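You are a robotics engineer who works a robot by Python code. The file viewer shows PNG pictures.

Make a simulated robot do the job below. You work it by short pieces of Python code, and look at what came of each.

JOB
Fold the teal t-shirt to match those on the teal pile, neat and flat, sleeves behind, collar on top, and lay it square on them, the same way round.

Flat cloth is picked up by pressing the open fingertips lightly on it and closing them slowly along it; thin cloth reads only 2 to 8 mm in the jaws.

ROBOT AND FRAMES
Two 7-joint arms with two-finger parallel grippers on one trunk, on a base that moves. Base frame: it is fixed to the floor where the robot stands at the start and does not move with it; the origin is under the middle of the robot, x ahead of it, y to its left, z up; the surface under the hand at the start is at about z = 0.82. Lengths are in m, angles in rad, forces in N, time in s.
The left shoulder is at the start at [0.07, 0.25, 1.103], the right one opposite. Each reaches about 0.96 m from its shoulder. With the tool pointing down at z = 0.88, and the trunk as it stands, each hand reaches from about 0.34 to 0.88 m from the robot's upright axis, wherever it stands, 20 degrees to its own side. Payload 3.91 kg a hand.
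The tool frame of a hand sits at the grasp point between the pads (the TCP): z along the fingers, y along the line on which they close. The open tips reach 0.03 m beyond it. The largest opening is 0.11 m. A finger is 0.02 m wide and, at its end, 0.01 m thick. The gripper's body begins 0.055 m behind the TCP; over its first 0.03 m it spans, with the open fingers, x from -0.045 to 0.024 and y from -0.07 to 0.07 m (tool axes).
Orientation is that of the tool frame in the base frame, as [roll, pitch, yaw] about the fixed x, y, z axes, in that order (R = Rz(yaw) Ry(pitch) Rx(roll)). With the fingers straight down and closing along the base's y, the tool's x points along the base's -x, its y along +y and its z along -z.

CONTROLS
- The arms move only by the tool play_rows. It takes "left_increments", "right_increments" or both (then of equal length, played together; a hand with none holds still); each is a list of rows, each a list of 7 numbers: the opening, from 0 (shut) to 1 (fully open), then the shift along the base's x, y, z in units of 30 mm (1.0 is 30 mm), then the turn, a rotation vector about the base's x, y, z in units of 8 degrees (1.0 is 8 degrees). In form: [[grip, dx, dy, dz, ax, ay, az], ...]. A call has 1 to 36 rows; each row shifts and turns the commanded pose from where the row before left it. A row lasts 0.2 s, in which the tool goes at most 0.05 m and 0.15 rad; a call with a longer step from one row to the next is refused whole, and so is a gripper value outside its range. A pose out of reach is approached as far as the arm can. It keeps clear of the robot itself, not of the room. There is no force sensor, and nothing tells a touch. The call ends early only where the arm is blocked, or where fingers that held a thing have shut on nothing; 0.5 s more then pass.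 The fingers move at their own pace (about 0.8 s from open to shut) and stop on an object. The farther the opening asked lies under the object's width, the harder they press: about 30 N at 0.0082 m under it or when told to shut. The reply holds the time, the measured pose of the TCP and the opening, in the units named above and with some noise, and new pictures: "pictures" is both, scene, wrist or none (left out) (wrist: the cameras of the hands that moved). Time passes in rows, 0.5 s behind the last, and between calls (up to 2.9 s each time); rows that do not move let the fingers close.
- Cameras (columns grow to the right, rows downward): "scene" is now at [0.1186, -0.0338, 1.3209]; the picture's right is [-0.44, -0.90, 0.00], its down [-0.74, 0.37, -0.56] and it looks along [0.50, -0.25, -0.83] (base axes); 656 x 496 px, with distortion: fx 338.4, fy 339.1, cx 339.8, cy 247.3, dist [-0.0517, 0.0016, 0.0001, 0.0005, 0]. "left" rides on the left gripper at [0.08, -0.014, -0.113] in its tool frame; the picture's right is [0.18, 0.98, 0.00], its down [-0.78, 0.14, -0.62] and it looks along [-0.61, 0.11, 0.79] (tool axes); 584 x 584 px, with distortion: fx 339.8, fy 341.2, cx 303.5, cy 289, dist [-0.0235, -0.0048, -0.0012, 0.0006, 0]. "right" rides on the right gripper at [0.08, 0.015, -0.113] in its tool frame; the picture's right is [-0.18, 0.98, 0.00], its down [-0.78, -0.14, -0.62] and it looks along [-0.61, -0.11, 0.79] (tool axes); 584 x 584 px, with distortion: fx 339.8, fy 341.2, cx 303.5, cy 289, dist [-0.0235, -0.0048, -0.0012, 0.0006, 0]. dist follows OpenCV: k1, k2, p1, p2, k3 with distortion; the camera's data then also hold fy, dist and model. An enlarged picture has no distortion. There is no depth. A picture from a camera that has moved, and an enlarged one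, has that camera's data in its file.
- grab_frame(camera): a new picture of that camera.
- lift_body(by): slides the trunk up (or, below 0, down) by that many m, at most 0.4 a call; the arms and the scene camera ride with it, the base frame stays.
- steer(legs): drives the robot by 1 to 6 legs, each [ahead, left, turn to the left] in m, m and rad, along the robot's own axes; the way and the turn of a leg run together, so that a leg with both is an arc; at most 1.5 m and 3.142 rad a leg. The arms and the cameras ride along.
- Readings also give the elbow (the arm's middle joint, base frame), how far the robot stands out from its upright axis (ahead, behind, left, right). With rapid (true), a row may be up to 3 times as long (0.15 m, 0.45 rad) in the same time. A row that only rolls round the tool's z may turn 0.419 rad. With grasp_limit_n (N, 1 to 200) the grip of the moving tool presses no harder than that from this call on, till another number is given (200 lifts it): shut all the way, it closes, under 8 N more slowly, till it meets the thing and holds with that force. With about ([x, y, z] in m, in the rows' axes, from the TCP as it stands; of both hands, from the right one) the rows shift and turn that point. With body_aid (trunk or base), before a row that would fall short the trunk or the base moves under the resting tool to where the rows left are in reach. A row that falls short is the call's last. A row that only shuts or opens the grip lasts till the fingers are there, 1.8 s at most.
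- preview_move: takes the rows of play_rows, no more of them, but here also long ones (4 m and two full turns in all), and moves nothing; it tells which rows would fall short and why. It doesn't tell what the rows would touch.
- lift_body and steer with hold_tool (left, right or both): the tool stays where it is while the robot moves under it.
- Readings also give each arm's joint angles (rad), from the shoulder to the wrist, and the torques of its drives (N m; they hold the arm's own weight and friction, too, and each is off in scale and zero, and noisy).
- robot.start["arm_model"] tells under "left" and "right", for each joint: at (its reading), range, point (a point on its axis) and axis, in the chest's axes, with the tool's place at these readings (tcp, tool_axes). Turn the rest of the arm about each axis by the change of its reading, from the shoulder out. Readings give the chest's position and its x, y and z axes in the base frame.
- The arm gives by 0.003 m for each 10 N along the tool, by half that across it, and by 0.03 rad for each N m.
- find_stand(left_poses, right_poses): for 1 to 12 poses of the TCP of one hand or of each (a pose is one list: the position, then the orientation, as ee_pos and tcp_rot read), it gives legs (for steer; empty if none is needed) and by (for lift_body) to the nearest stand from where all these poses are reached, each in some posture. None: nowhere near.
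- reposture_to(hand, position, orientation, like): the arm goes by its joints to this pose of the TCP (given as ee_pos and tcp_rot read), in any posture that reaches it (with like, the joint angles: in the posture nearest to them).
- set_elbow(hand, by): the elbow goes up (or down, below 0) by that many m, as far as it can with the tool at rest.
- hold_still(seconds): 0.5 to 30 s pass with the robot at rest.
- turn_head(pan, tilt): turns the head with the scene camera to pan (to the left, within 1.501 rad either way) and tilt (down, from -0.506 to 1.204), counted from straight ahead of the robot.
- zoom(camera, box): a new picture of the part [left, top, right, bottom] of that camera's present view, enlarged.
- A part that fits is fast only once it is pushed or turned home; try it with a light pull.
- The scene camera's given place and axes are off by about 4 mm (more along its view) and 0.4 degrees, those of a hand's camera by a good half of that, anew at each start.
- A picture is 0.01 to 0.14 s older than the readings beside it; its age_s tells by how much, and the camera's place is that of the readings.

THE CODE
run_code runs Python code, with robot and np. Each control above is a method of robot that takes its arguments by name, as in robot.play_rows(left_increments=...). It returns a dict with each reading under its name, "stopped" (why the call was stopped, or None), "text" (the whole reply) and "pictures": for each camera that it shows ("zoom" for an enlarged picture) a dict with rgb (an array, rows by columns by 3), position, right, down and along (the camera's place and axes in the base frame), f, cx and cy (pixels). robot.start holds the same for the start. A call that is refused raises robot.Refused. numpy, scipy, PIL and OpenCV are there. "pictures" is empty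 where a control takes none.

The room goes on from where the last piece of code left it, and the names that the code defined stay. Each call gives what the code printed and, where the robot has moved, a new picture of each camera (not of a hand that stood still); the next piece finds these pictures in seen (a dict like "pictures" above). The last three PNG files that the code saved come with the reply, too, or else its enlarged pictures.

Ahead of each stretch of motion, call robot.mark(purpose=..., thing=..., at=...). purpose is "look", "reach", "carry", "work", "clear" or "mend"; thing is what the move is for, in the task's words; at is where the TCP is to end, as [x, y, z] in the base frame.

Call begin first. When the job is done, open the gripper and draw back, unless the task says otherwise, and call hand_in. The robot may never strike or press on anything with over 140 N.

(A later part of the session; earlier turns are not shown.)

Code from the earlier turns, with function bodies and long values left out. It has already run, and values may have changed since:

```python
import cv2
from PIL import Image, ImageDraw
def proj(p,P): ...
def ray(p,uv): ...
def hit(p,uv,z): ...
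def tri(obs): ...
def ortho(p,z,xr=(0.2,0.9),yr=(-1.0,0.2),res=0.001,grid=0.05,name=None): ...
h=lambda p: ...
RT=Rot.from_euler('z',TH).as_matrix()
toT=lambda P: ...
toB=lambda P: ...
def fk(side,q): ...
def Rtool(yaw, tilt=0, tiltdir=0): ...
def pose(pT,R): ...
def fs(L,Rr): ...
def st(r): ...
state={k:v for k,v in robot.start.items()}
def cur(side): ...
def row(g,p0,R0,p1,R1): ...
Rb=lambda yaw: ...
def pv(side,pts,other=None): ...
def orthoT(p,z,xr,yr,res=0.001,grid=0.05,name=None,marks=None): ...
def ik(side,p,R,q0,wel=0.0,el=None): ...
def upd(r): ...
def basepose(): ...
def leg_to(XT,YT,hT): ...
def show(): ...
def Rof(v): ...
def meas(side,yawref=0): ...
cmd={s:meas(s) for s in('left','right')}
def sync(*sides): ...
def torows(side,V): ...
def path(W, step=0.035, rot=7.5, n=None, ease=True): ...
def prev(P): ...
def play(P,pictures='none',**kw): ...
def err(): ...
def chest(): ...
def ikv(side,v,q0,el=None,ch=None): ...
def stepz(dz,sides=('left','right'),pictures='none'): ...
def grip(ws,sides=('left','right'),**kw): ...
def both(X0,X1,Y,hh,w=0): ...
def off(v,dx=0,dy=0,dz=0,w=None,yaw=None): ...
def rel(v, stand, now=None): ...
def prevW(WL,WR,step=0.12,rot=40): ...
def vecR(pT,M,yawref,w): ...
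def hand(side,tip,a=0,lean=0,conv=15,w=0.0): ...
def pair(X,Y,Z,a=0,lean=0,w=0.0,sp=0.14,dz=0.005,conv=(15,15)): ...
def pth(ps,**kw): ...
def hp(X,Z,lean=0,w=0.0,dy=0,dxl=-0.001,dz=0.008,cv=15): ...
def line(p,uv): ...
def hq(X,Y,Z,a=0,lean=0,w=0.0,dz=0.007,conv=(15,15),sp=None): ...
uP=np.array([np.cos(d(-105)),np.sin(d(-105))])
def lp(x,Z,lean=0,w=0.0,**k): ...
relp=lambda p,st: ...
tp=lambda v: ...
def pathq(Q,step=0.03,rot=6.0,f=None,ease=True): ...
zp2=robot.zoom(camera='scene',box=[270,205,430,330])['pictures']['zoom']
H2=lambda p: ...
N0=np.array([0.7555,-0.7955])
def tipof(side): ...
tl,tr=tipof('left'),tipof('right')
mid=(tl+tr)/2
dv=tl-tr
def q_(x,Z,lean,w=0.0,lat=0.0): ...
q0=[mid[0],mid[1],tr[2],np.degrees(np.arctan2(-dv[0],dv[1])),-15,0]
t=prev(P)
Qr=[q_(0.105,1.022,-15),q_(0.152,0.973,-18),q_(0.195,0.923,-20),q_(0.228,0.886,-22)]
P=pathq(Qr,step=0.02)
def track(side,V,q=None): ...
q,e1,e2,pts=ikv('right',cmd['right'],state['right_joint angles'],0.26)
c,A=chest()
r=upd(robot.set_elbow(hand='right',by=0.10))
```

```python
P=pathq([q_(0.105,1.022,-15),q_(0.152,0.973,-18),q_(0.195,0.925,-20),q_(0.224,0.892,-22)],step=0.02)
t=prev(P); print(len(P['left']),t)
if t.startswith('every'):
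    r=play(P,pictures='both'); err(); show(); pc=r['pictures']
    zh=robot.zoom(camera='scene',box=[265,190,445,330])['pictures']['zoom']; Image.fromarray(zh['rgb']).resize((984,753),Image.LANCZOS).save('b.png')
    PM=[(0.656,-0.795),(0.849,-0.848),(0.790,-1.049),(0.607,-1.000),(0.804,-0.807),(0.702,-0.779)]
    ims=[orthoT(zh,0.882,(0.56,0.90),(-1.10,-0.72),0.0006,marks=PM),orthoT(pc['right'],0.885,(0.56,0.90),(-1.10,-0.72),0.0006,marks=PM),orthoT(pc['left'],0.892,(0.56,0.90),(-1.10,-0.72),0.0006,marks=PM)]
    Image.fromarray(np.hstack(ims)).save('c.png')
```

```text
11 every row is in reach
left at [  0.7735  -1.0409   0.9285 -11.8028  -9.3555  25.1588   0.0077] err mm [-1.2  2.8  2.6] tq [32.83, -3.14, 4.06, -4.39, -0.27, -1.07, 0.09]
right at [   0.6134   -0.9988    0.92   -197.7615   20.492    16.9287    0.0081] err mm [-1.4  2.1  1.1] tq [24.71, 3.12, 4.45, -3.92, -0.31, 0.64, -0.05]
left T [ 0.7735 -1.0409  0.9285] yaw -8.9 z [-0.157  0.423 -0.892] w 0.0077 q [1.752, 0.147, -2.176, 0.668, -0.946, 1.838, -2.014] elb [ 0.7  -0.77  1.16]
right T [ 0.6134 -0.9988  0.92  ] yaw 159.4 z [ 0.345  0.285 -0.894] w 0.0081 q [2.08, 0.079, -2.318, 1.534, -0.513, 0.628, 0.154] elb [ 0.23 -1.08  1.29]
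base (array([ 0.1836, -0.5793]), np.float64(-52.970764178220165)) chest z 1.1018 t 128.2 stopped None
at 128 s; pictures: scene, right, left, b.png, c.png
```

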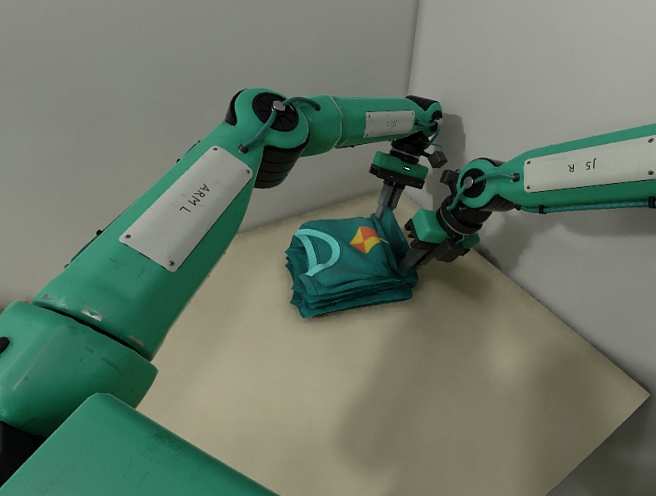

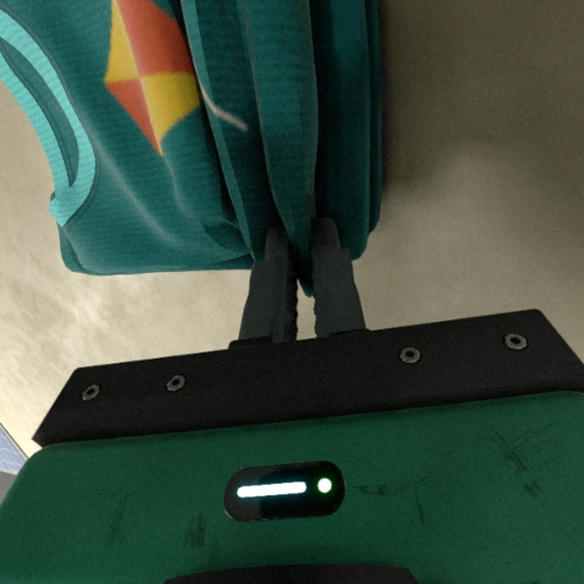

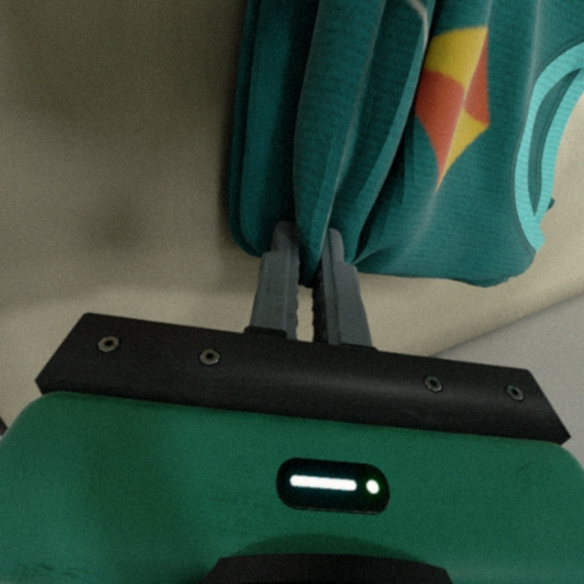

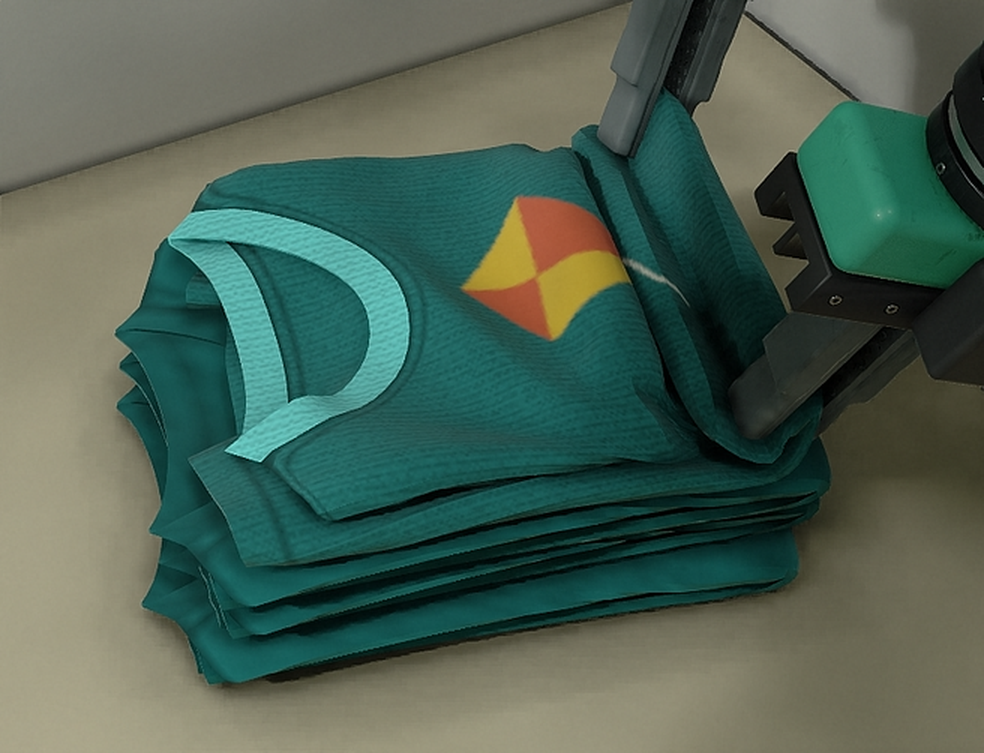

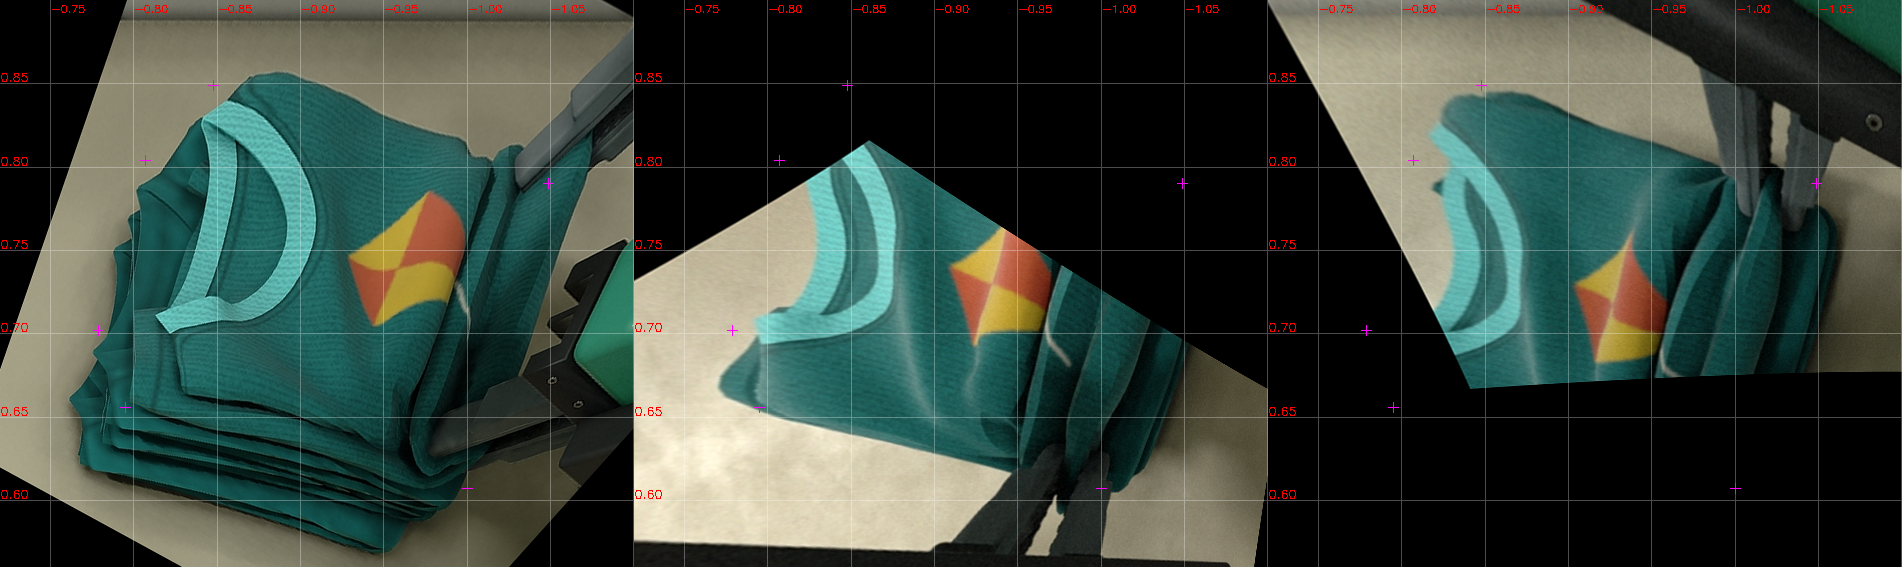

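```python
ps=[hq(*q_(0.228,0.891,-22,0.02)),hq(*q_(0.235,0.889,-22,0.034)),hq(*q_(0.241,0.887,-22,0.046))]
P={'left':np.array([p[0] for p in ps]),'right':np.array([p[1] for p in ps])}
t=prev(P); print(t)
if t.startswith('every'):
    robot.mark(purpose='clear',thing='folded teal t-shirt: let go on the pile',at=list(toB(P['right'][-1][:3])))
    r=play(P); err()
    zh=robot.zoom(camera='scene',box=[275,190,445,330])['pictures']['zoom']; Image.fromarray(zh['rgb']).resize((1312,1004),Image.LANCZOS).save('b.png')
```

```text
every row is in reach
left at [  0.768   -1.0606   0.9218 -12.2157  -9.0874  25.0425   0.0462] err mm [-2.3 -0.4  0.9] tq [36.1, -2.42, 3.78, -4.25, -0.08, 0.82, 0.16]
right at [   0.6081   -1.0178    0.9141 -197.863    20.1343   16.6833    0.0462] err mm [-2.3 -0.4  0.2] tq [26.52, 2.01, 6.76, -4.71, 0.16, -0.14, -0.05]
at 130 s; pictures: scene, right, left, b.png
```

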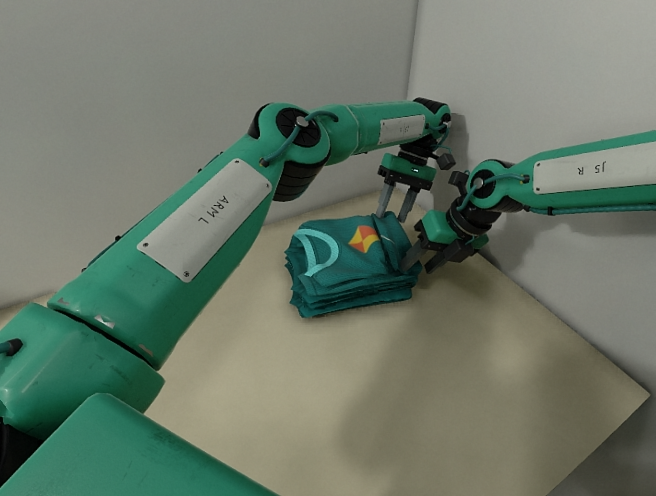

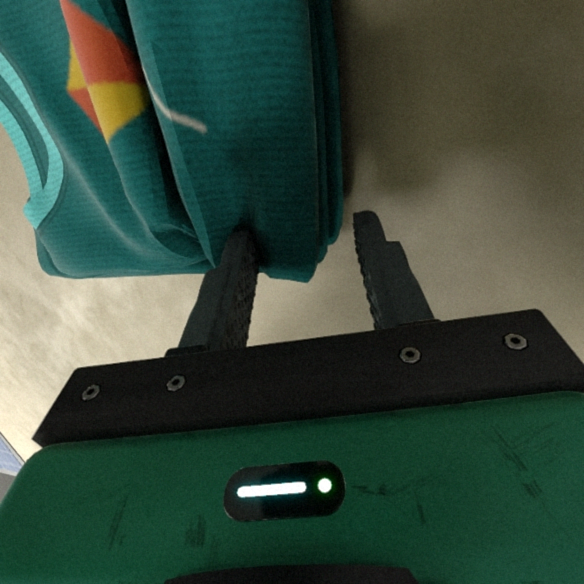

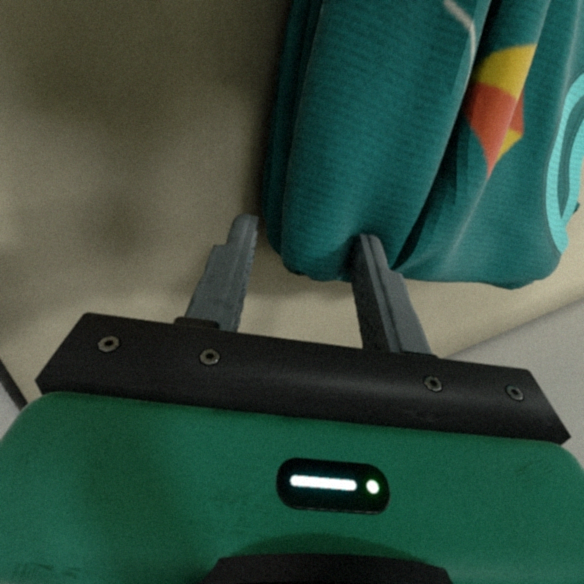

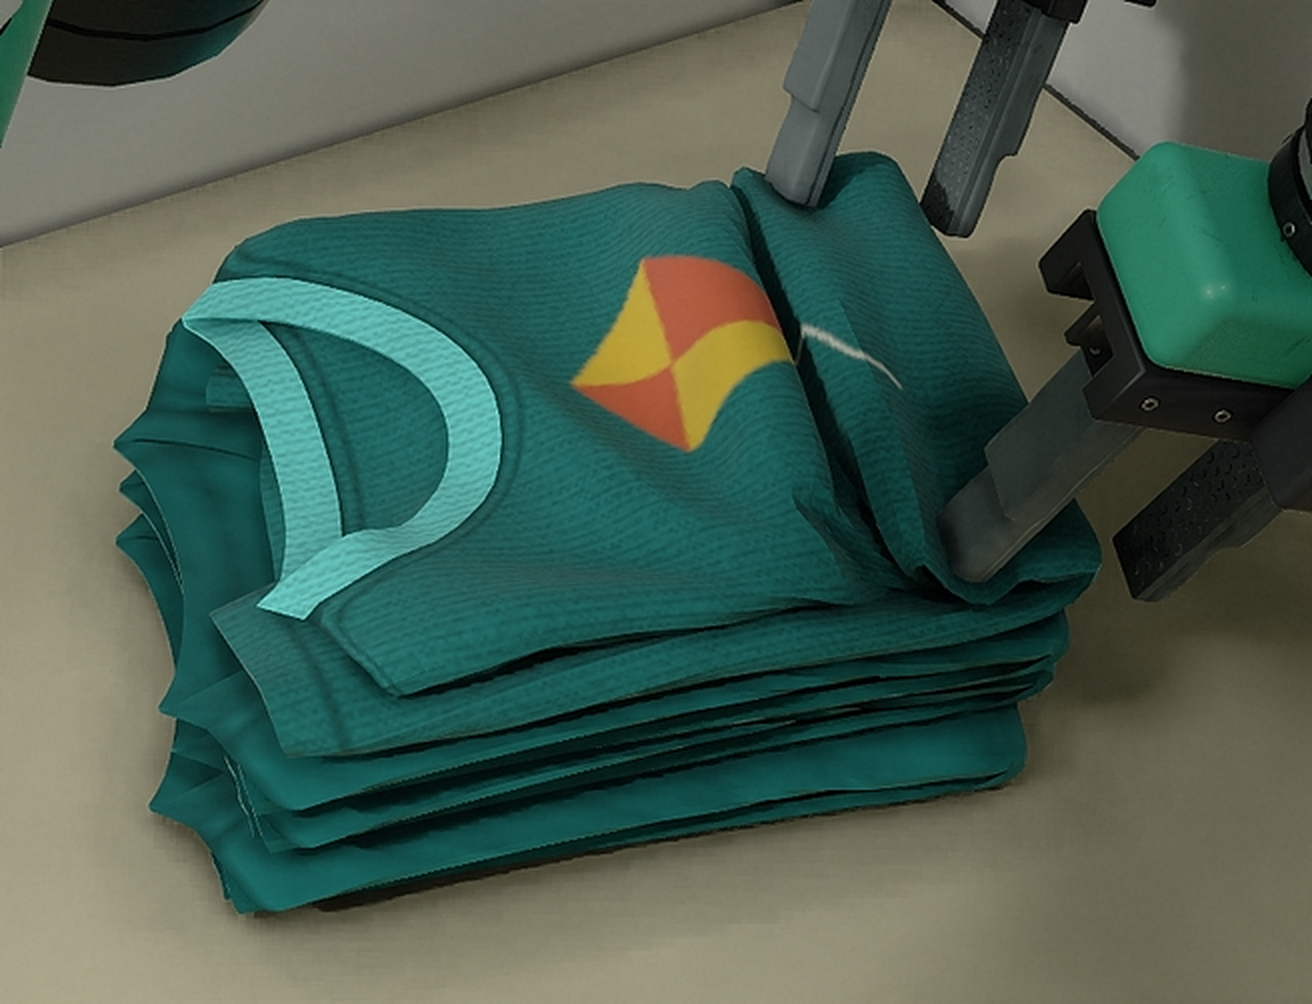

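```python
pc=dict(seen); nP=np.array([-uP[1],uP[0]])
xy=lambda P:np.array([(P[:2]-N0)@uP,(P[:2]-N0)@nP,P[2]])
for nm,a,r_,l_ in [('tail end',(900,387),(206,132),None),('tail bend',(803,327),(160,110),(471,24)),('kite near',(688,451),(109,148),None),('kite top',(571,384),(66,90),(524,133)),('kite far',(642,258),None,(489,178)),('neck near',(258,605),(23,212),None),('hem near',(290,755),(46,274),None),('fold near',(1098,570),(308,280),None)]:
    ob=[(zh,H2(a))]+([(pc['right'],r_)] if r_ else [])+([(pc['left'],l_)] if l_ else [])
    X,e_=tri(ob); print(nm,xy(toT(X)),e_)
print(xy(tipof('left')),xy(tipof('right')))
```

```text
tail end [ 0.212  -0.0223  0.9027] [array([2.6, 2.9]), array([-4.5, -3.2])]
tail bend [ 0.1942 -0.014   0.9153] [array([17.4, 10.9]), array([-16.8,   6.7]), array([-4.2, 26.3])]
kite near [ 0.1484 -0.0218  0.8978] [array([-3.1, -4.5]), array([5.8, 3.6])]
kite top [0.1255 0.008  0.9   ] [array([ 0.6, -2.5]), array([-3.8,  8.8]), array([-9.3,  4.5])]
kite far [0.1535 0.0327 0.9164] [array([2.3, 3.2]), array([2.5, 3.6])]
neck near [ 0.0265 -0.0456  0.8919] [array([-2.7, -4.8]), array([4.5, 1.9])]
hem near [ 0.0247 -0.0949  0.8932] [array([-6.4, -9.6]), array([7.9, 3.1])]
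fold near [ 0.2422 -0.0934  0.8944] [array([6.1, 2.6]), array([-5.8, -3.7])]
[0.2418 0.0729 0.895 ] [ 0.2421 -0.0772  0.8872]
at 130 s; pictures: none, as the robot has not moved
```

```python
SP=0.146
Q=[q_(0.241,0.887,-22,0.046),q_(0.236,0.912,-18,0.052),q_(0.20,0.925,-8,0.068),q_(0.1765,0.912,-1.5,0.075),q_(0.1765,0.885,-1.5,0.075)]
P=pathq(Q,step=0.02,rot=6)
t=prev(P); print(len(P['left']),t)
if t.startswith('every'):
    robot.mark(purpose='mend',thing='folded teal t-shirt: smooth the pleat out of the chest',at=list(toB(P['right'][-1][:3])))
    r=play(P); err(); show()
    zh=robot.zoom(camera='scene',box=[275,190,445,330])['pictures']['zoom']; Image.fromarray(zh['rgb']).resize((984,753),Image.LANCZOS).save('b.png')
```

```text
9 every row is in reach
left at [  0.7853  -0.9869   0.9258 -15.0623 -13.8504   4.9804   0.0741] err mm [-2.4  0.8  4.8] tq [24.82, -4.19, 4.72, -1.79, -0.41, 0.38, 0.21]
right at [   0.6293   -0.9453    0.9187 -194.9398   15.0788   -2.8314    0.0741] err mm [-2.3  0.5  4.7] tq [17.94, 3.38, 3.38, -3.04, 0.19, 0.26, 0.08]
left T [ 0.7853 -0.9869  0.9258] yaw -14.9 z [-0.239  0.086 -0.967] w 0.0741 q [1.871, 0.515, -2.117, 1.201, -0.939, 1.426, -1.967] elb [ 0.78 -0.64  1.2 ]
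right T [ 0.6293 -0.9453  0.9187] yaw 164.9 z [ 0.26  -0.049 -0.964] w 0.0741 q [2.199, -0.154, -2.32, 1.583, -0.937, 0.661, 0.653] elb [ 0.28 -1.    1.32]
base (array([ 0.1836, -0.5794]), np.float64(-52.970764178220165)) chest z 1.1026 t 132.3 stopped None
at 132 s; pictures: scene, right, left, b.png
```

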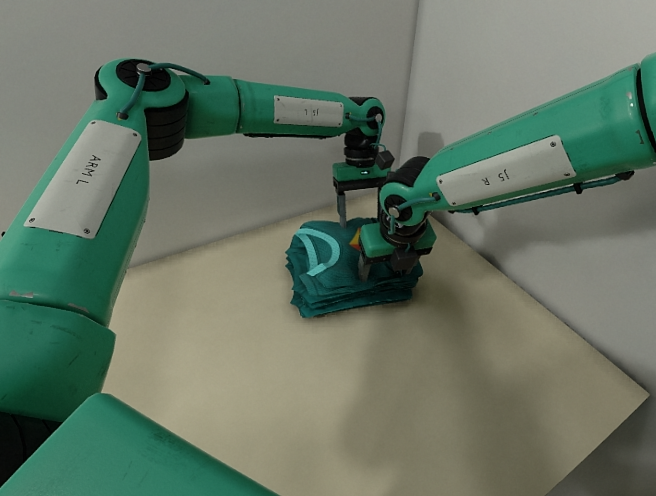

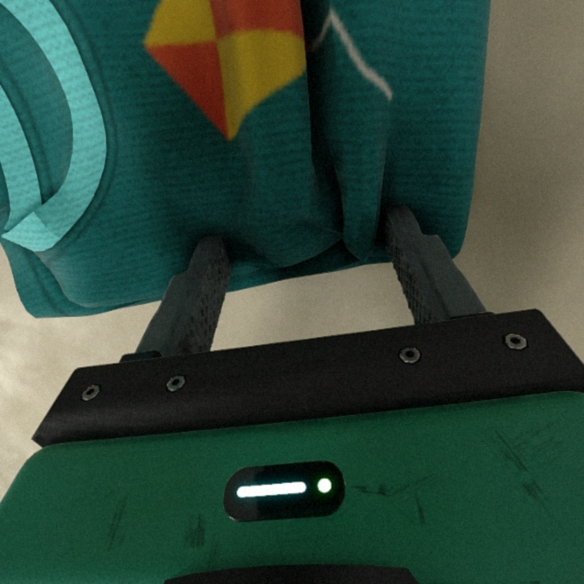

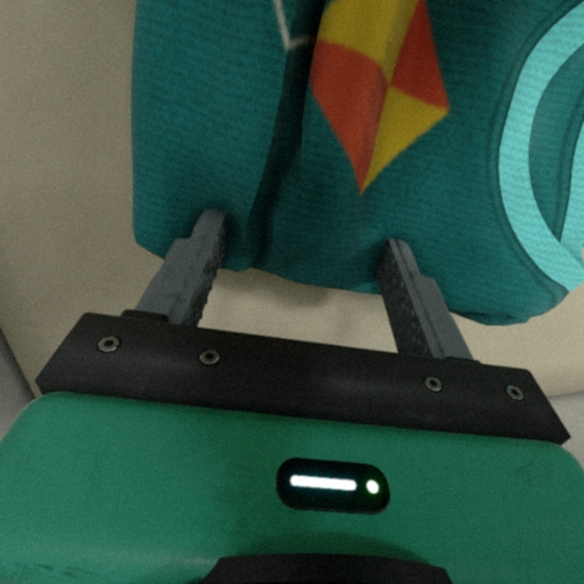

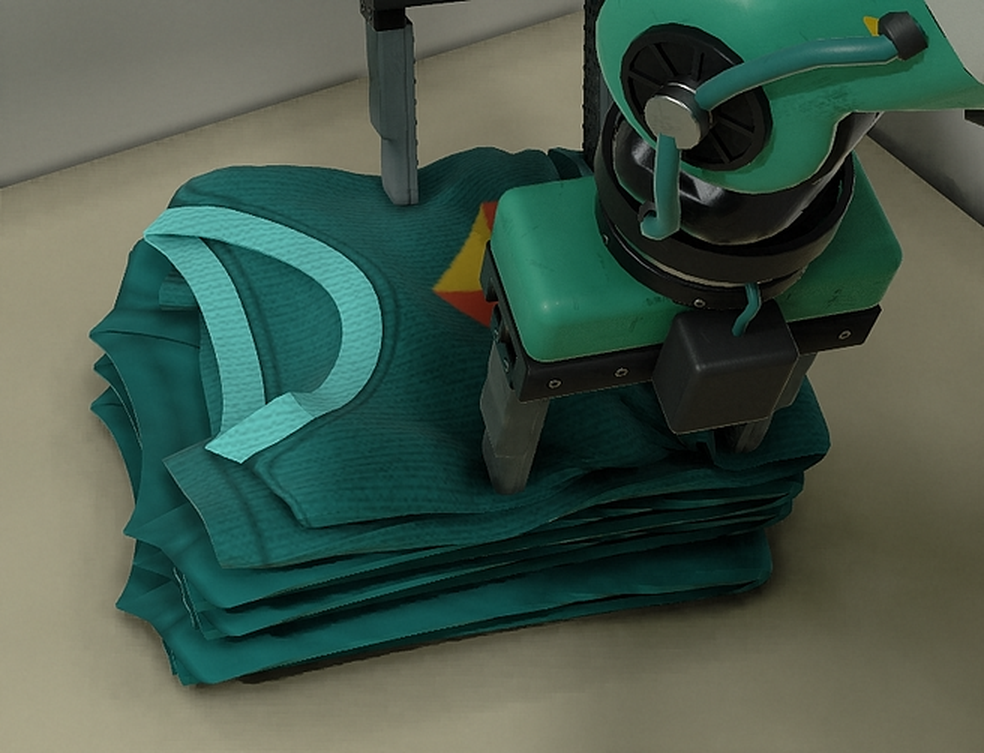

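```python
ws=[0.075,0.082,0.089,0.096,0.103,0.110]
ps=[hq(*q_(0.214-w/2,0.8883,-1.5,w)) for w in ws]
P={'left':np.array([p[0] for p in ps]),'right':np.array([p[1] for p in ps])}
r=play(P); err()
zh=robot.zoom(camera='scene',box=[275,190,445,330])['pictures']['zoom']; Image.fromarray(zh['rgb']).resize((984,753),Image.LANCZOS).save('b.png')
```

```text
left at [  0.7895  -0.97     0.9264 -15.0343 -14.0768   4.8012   0.11  ] err mm [-2.7  0.8  2.1] tq [28.76, -3.75, 5.62, -1.56, -0.43, 1.1, 0.25]
right at [   0.6339   -0.9293    0.9191 -195.3301   14.7025   -2.7186    0.11  ] err mm [-2.3 -0.4  1.8] tq [21.52, 3.28, 6.24, -3.93, 0.35, -0.37, -0.02]
at 134 s; pictures: scene, right, left, b.png
```

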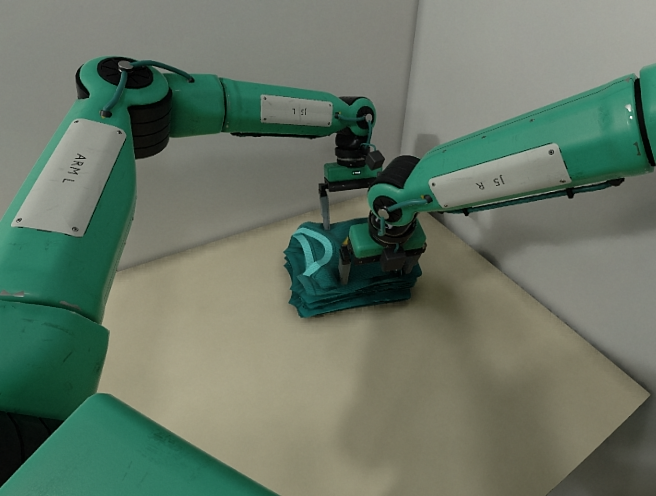

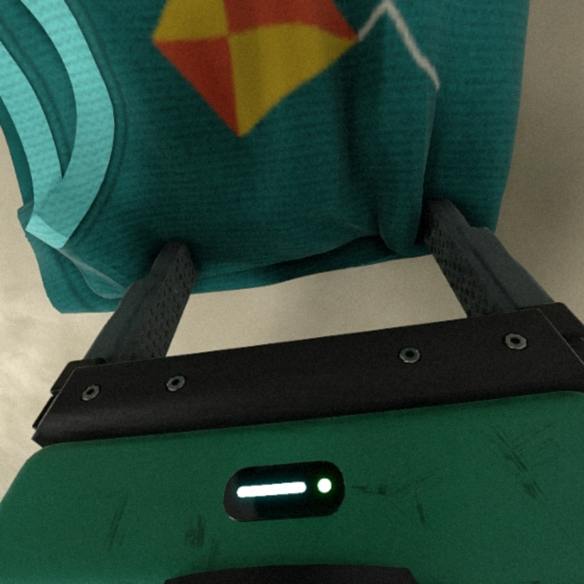

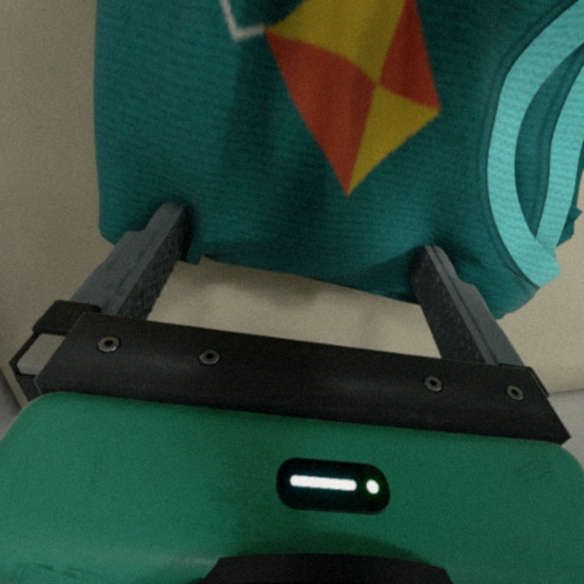

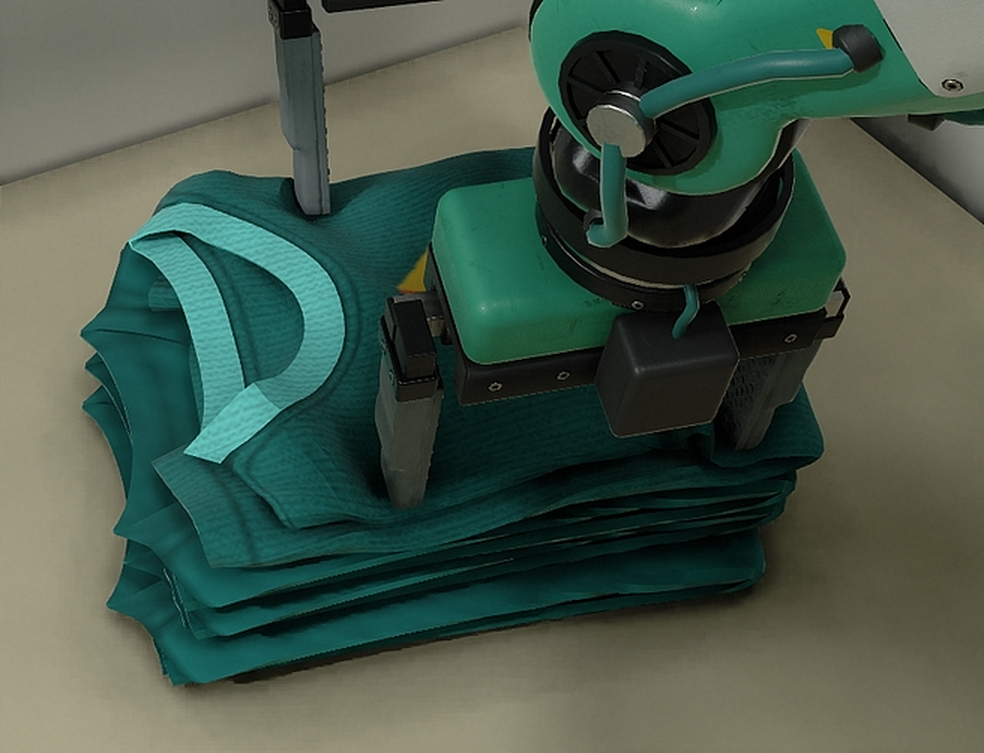

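```python
P=pathq([q_(0.159,0.8883,-1.5,0.11),q_(0.159,0.91,-1.5,0.11),q_(0.159,0.94,-1.5,0.11)],step=0.02,ease=False)
r=play(P,pictures='both'); err(); pc=r['pictures']
zh=robot.zoom(camera='scene',box=[275,190,445,330])['pictures']['zoom']; Image.fromarray(zh['rgb']).resize((1312,1004),Image.LANCZOS).save('b.png')
for nm,a,b in [('bottom corner',zp2,(278,903))]: print(toT(hit(a,[H2(b)],0.818)))
ims=[orthoT(zh,0.89,(0.56,0.90),(-1.10,-0.72),0.0006,marks=PM),orthoT(pc['right'],0.895,(0.56,0.90),(-1.10,-0.72),0.0006,marks=PM),orthoT(pc['left'],0.902,(0.56,0.90),(-1.10,-0.72),0.0006,marks=PM)]
Image.fromarray(np.hstack(ims)).save('c.png')
```

```text
left at [  0.7899  -0.9709   0.9764 -15.0674 -13.956    5.4733   0.11  ] err mm [-2.3 -0.2  0.4] tq [30.98, -4.72, 7.74, -2.76, 0.21, 0.35, 0.19]
right at [   0.6339   -0.9289    0.9689 -195.2645   14.7291   -2.1851    0.11  ] err mm [-2.2  0.  -0.1] tq [23.68, 5.67, 6.22, -5.41, -0.15, -0.11, -0.01]
[[ 0.6678 -0.7832  0.818 ]]
at 136 s; pictures: scene, right, left, b.png, c.png
```

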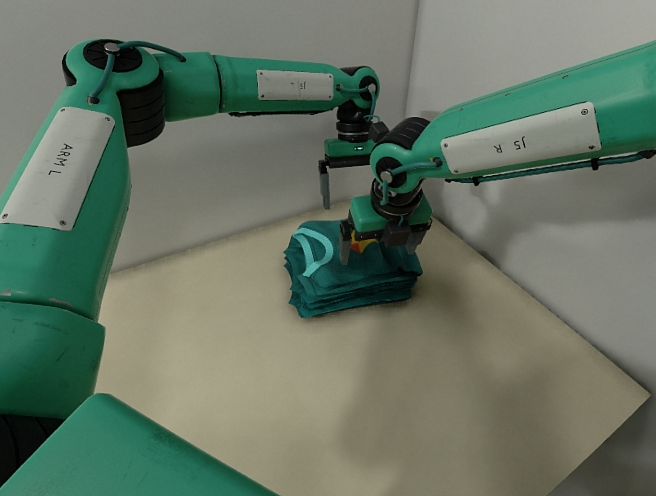

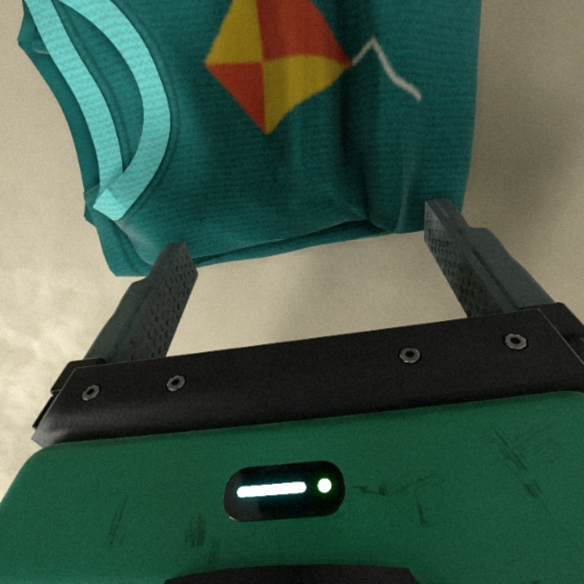

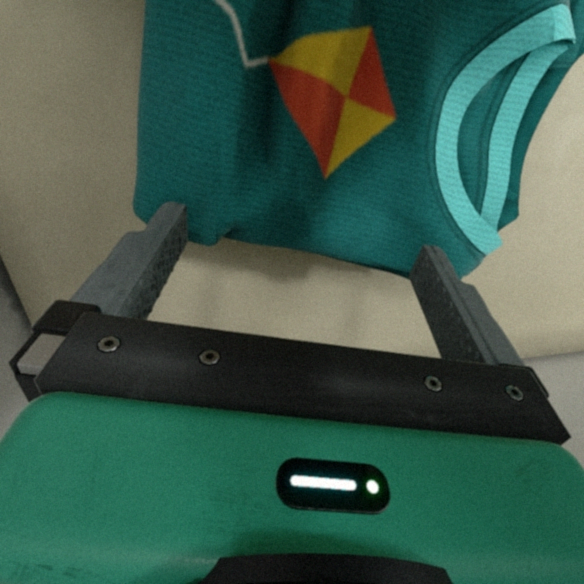

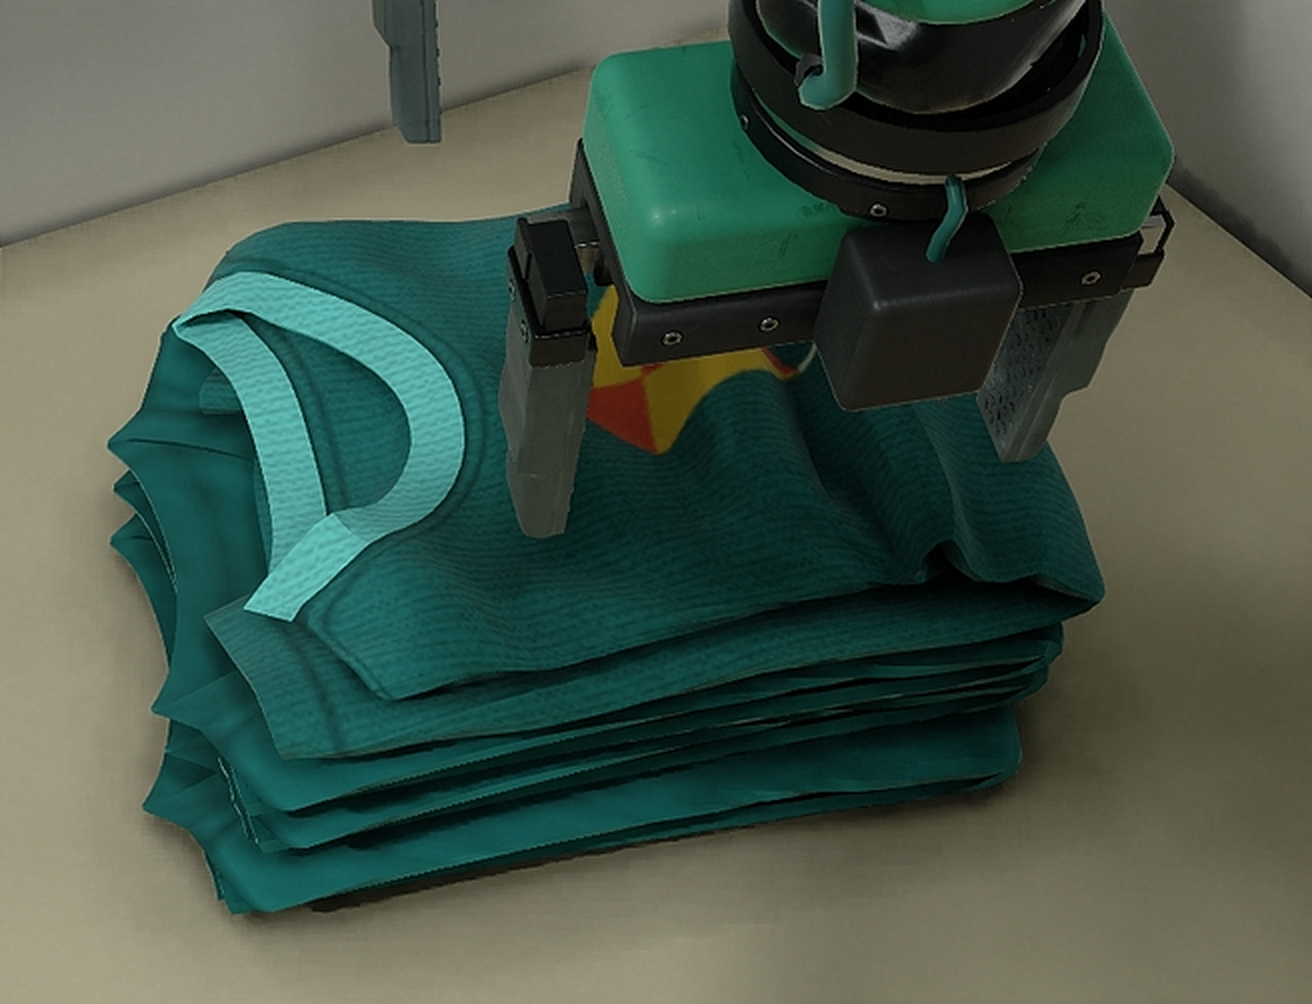

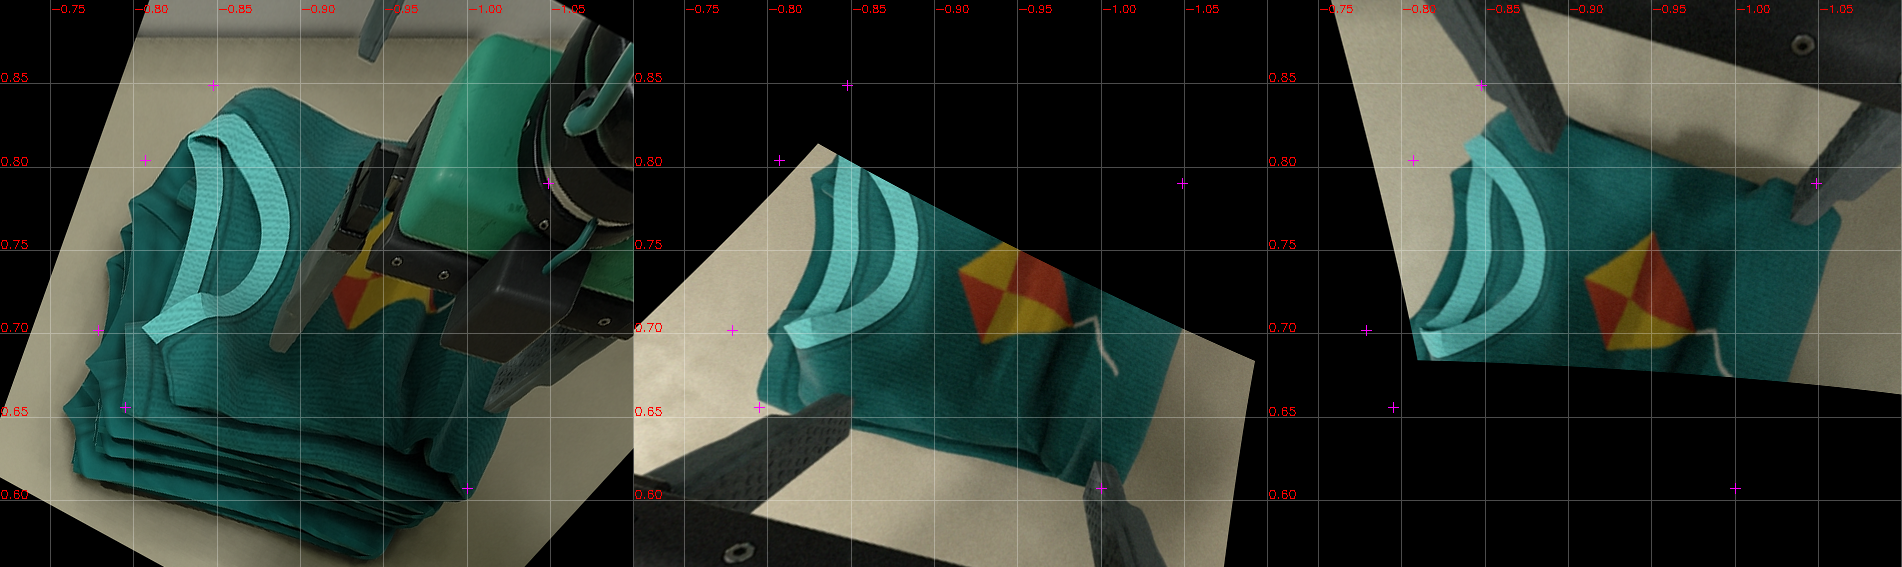

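```python
from scipy.ndimage import gaussian_filter
def sweep(views,xr=(-0.02,0.27),yr=(-0.12,0.12),zr=(0.87,0.935),res=0.001,sig=7):
    xs=np.arange(xr[0],xr[1],res); ys=np.arange(yr[1],yr[0],-res); Xg,Yg=np.meshgrid(xs,ys)
    base=N0+Xg[...,None]*uP+Yg[...,None]*nP; zs_=np.arange(*zr,0.001); sc=[]
    for z_ in zs_:
        ims=[]
        for p,dz in views:
            uv=proj(p,toB(np.concatenate([base,np.full(Xg.shape+(1,),z_+dz)],-1))).astype(np.float32)
            g=np.log(cv2.remap(cv2.GaussianBlur(p['rgb'],(0,0),0.8),uv[...,0],uv[...,1],cv2.INTER_LINEAR).astype(np.float32)+8)
            g=g-gaussian_filter(g,(6,6,0)); ims.append(g)
        a,b=ims[:2]
        sc.append(gaussian_filter((a*b).sum(-1),sig)/np.sqrt(gaussian_filter((a*a).sum(-1),sig)*gaussian_filter((b*b).sum(-1),sig)+1e-9))
    sc=np.array(sc); return xs,ys,zs_[sc.argmax(0)],sc.max(0)
for nm,a,r_,l_ in [('kite near',(655,455),(266,134),(371,26)),('kite top',None,(204,63),(397,117)),('kite mid',(641,368),(262,62),(345,97)),('kite tail',(797,374),(351,65),(269,61)),('tail bend',None,(374,40),(248,66)),('neck near',(243,608),(93,205),(571,40)),('collar near2',(293,620),(116,220),(568,5)),('neck far',(173,326),None,(501,243)),('shoulder near',(390,700),(140,255),None),('hem near',(281,757),(116,275),None),('fold near',(1102,600),(458,228),None),('pile neck far',(108,444),(19,42),(519,218))]:
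    ob=([(zh,H2(a))] if a else [])+([(pc['right'],r_)] if r_ else [])+([(pc['left'],l_)] if l_ else [])
    X,e_=tri(ob); X2=tri(ob[-2:])[0]; print(nm,xy(toT(X)),xy(toT(X2)),np.round(np.abs(e_).max(),1))
```

```text
kite near [ 0.141  -0.0275  0.9002] [ 0.1453 -0.0258  0.9165] 6.8
kite top [0.1229 0.0093 0.917 ] [0.1229 0.0093 0.917 ] 6.0
kite mid [0.1467 0.0058 0.9016] [0.1501 0.0049 0.9139] 6.6
kite tail [ 0.1895 -0.0037  0.8997] [ 0.1903 -0.0038  0.9133] 8.5
tail bend [0.1994 0.0017 0.9249] [0.1994 0.0017 0.9249] 7.9
neck near [ 0.0233 -0.048   0.8908] [ 0.0364 -0.0442  0.9082] 5.9
collar near2 [ 0.0357 -0.0598  0.8948] [ 0.0514 -0.0541  0.9162] 8.8
neck far [0.0196 0.0675 0.8924] [0.0196 0.0675 0.8924] 0.9
shoulder near [ 0.0491 -0.084   0.8913] [ 0.0491 -0.084   0.8913] 9.0
hem near [ 0.0218 -0.0949  0.8882] [ 0.0218 -0.0949  0.8882] 5.0
fold near [ 0.2441 -0.0948  0.8879] [ 0.2441 -0.0948  0.8879] 8.6
pile neck far [-0.0042  0.0537  0.8654] [0.0081 0.0505 0.8824] 6.2
at 136 s; pictures: none, as the robot has not moved
```

```python
def one(side,x,lat,Z,lean=0,conv=0,w=0.0):
    c=N0+uP*x+nP*lat
    return hand(side,[c[0],c[1],Z+(0.007 if side=='left' else 0)],-105,lean,conv,w)
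WL=[one('left',0.09,0.06,0.945,5,10,0.05),one('left',0.056,0.008,0.925,10,0,0.0),one('left',0.056,0.008,0.893,10,0,0.0)]
WR=[one('right',0.21,-0.06,0.942,-4,10,0.05),one('right',0.224,0.0,0.925,-6,0,0.0),one('right',0.224,0.0,0.893,-6,0,0.0)]
P=path({'left':WL,'right':WR},step=0.022)
t=prev(P); print(len(P['left']),t)
for e in track('right',list(P['right']))[::3]: print(e)
if t.startswith('every'):
    robot.mark(purpose='mend',thing='folded teal t-shirt: draw the collar out to smooth the chest',at=list(toB(P['left'][-1][:3])))
    r=play(P); err(); show()
    zh=robot.zoom(camera='scene',box=[275,190,445,330])['pictures']['zoom']; Image.fromarray(zh['rgb']).resize((984,753),Image.LANCZOS).save('b.png')
```

```text
10 every row is in reach
(array([ 0.2693, -1.0179,  1.3207]), array([ 2.1817, -0.0758, -2.1637,  1.548 , -0.9959,  0.8393,  0.6699]), np.float64(1.817932022898749e-08))
(array([ 0.2624, -1.0453,  1.2954]), array([ 2.1034, -0.0201, -2.1433,  1.4297, -0.9313,  0.966 ,  0.5058]), np.float64(4.26293178779317e-08))
(array([ 0.3109, -1.0328,  1.2397]), array([ 1.9548, -0.136 , -2.1114,  1.046 , -0.8351,  1.2359,  0.2995]), np.float64(1.3109443201905872e-07))
(array([ 0.3325, -1.0248,  1.2034]), array([ 1.8626, -0.1931, -2.1345,  0.9226, -0.8403,  1.2618,  0.2505]), np.float64(4.303775472952238e-09))
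left at [  0.7474  -0.8456   0.9302 -15.0278  -2.5122  -9.8018   0.    ] err mm [-2.7  1.   0.7] tq [21.37, -7.54, 8.32, -1.26, 0.06, -0.1, 0.16]
right at [   0.6946   -1.014     0.9232 -194.8752    1.4569    5.9321    0.    ] err mm [-2.2  0.9  0.4] tq [28.57, 3.29, 6.04, -4.99, 0.09, 0.1, -0.02]
left T [ 0.7474 -0.8456  0.9302] yaw -15.0 z [-0.044 -0.17  -0.984] w 0.0 q [2.051, 0.983, -2.131, 1.953, -1.381, 1.161, -1.607] elb [ 0.81 -0.46  1.2 ]
right T [ 0.6946 -1.014   0.9232] yaw 165.1 z [ 0.025  0.103 -0.994] w 0.0 q [1.869, -0.185, -2.129, 0.948, -0.846, 1.255, 0.264] elb [ 0.33 -1.03  1.21]
base (array([ 0.1836, -0.5794]), np.float64(-52.970764178220165)) chest z 1.1026 t 138.4 stopped None
at 139 s; pictures: scene, right, left, b.png
```

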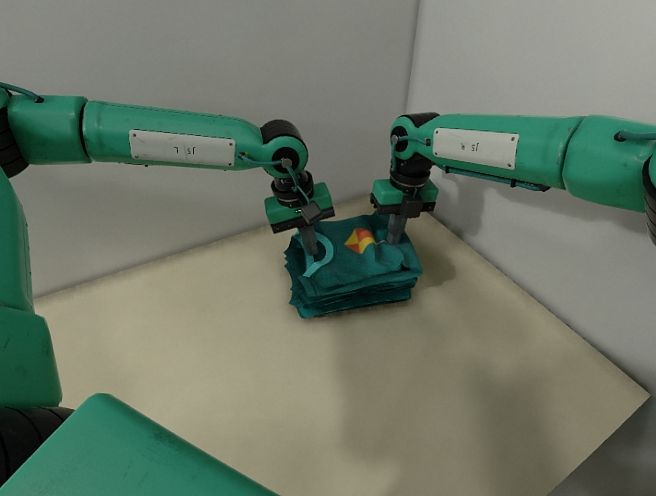

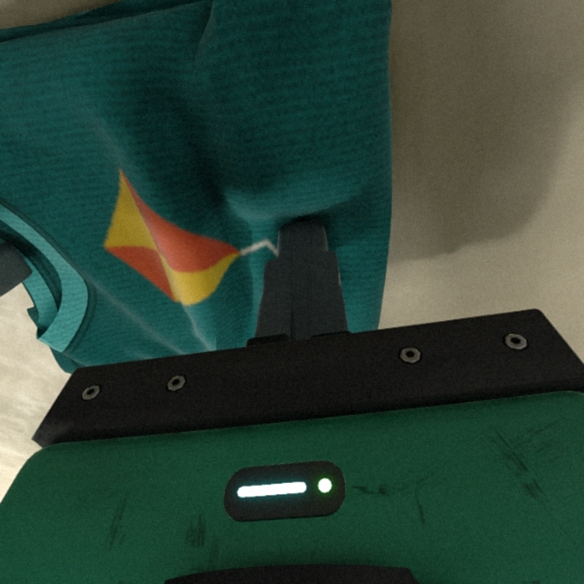

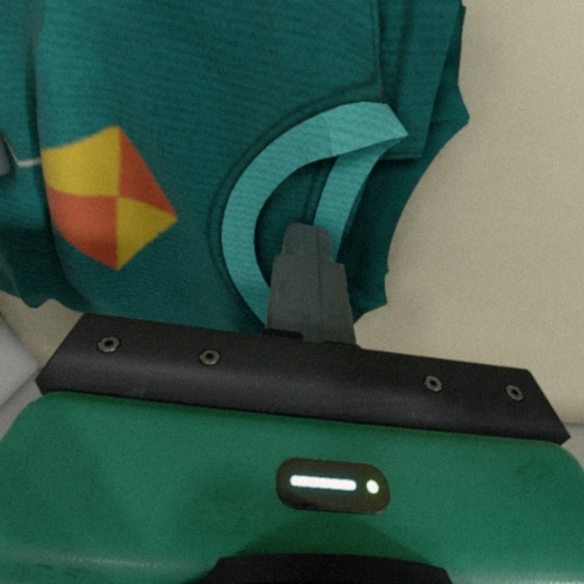

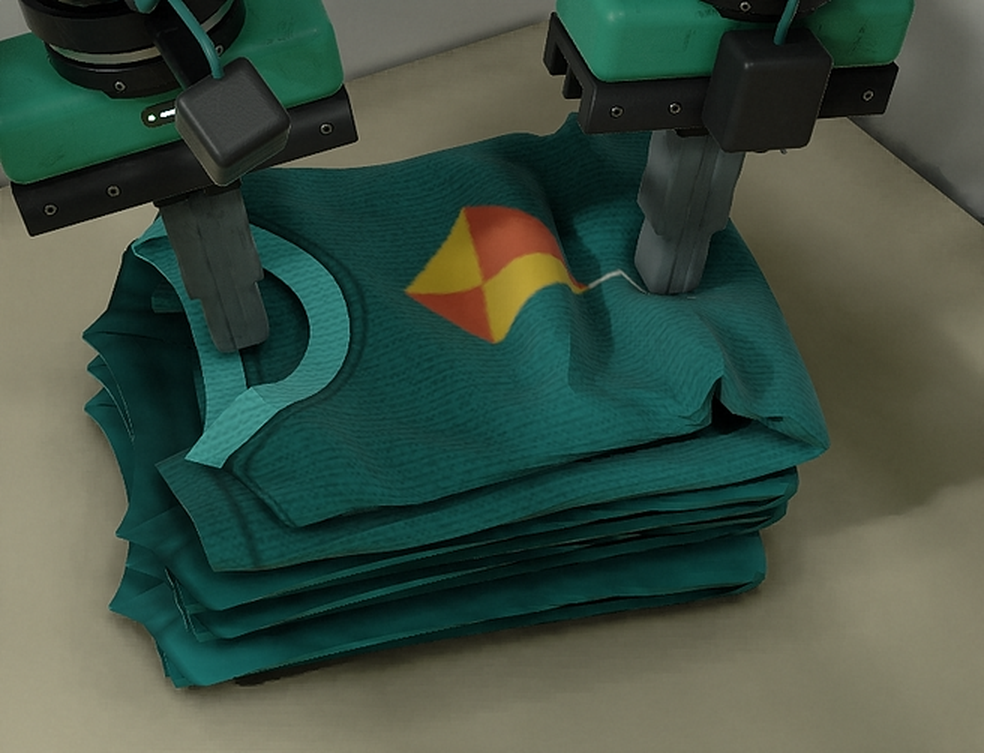

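```python
ez=lambda s:(meas(s,cmd[s][3])-cmd[s])[2]
base0={'left':0.0007,'right':0.0002}; todo=['left','right']
for i in range(6):
    stepz({'left':-0.005 if i==0 else -0.003,'right':-0.003},tuple(todo))
    todo=[s for s in todo if ez(s)-base0[s]<0.0009]
    if not todo: break
print(todo,xy(tipof('left')),xy(tipof('right')))
```

```text
left at [  0.7478  -0.8455   0.9249 -15.0176  -2.592   -9.6618   0.    ] err mm [-2.3  1.2  0.4] tq [22.46, -7.15, 8.37, -0.76, -0.07, -0.14, 0.17]
right at [   0.6946   -1.0139    0.92   -194.8752    1.4569    5.9321    0.    ] err mm [-2.1  1.   0.2] tq [28.83, 3.42, 5.92, -4.67, 0.07, 0.11, -0.03]
left at [  0.7482  -0.8461   0.9224 -15.0176  -2.6217  -9.7724   0.    ] err mm [-1.9  0.6  0.9] tq [21.58, -6.89, 8.47, -0.6, -0.15, -0.23, 0.16]
right at [   0.6948   -1.0141    0.9175 -194.8752    1.4569    5.9321    0.    ] err mm [-2.   0.8  0.7] tq [28.07, 3.03, 5.67, -3.98, 0.06, 0.07, 0.04]
left at [  0.7475  -0.8459   0.9201 -15.0278  -2.5122  -9.8018   0.    ] err mm [-2.6  0.7  1.6] tq [20.78, -6.79, 7.74, -0.67, 0.08, 0.17, 0.18]
right at [   0.6946   -1.0145    0.9163 -194.8691    1.5672    5.9028    0.    ] err mm [-2.1  0.4  2.5] tq [25.83, 2.92, 5.05, -3.98, 0.02, 0.25, -0.04]
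left at [  0.7476  -0.8459   0.9196 -15.0278  -2.5271  -9.8572   0.    ] err mm [-2.5  0.7  4.1] tq [17.66, -6.52, 6.18, -0.64, -0.15, 0.23, 0.17]
right at [   0.6944   -1.0145    0.9164 -194.9837    1.579     5.8997    0.    ] err mm [-2.3  0.4  2.6] tq [26.03, 2.21, 4.94, -4.02, -0.04, 0.28, -0.05]
[] [0.0561 0.0055 0.8901] [ 0.2242 -0.0024  0.8866]
at 144 s; pictures: scene, right, left
```

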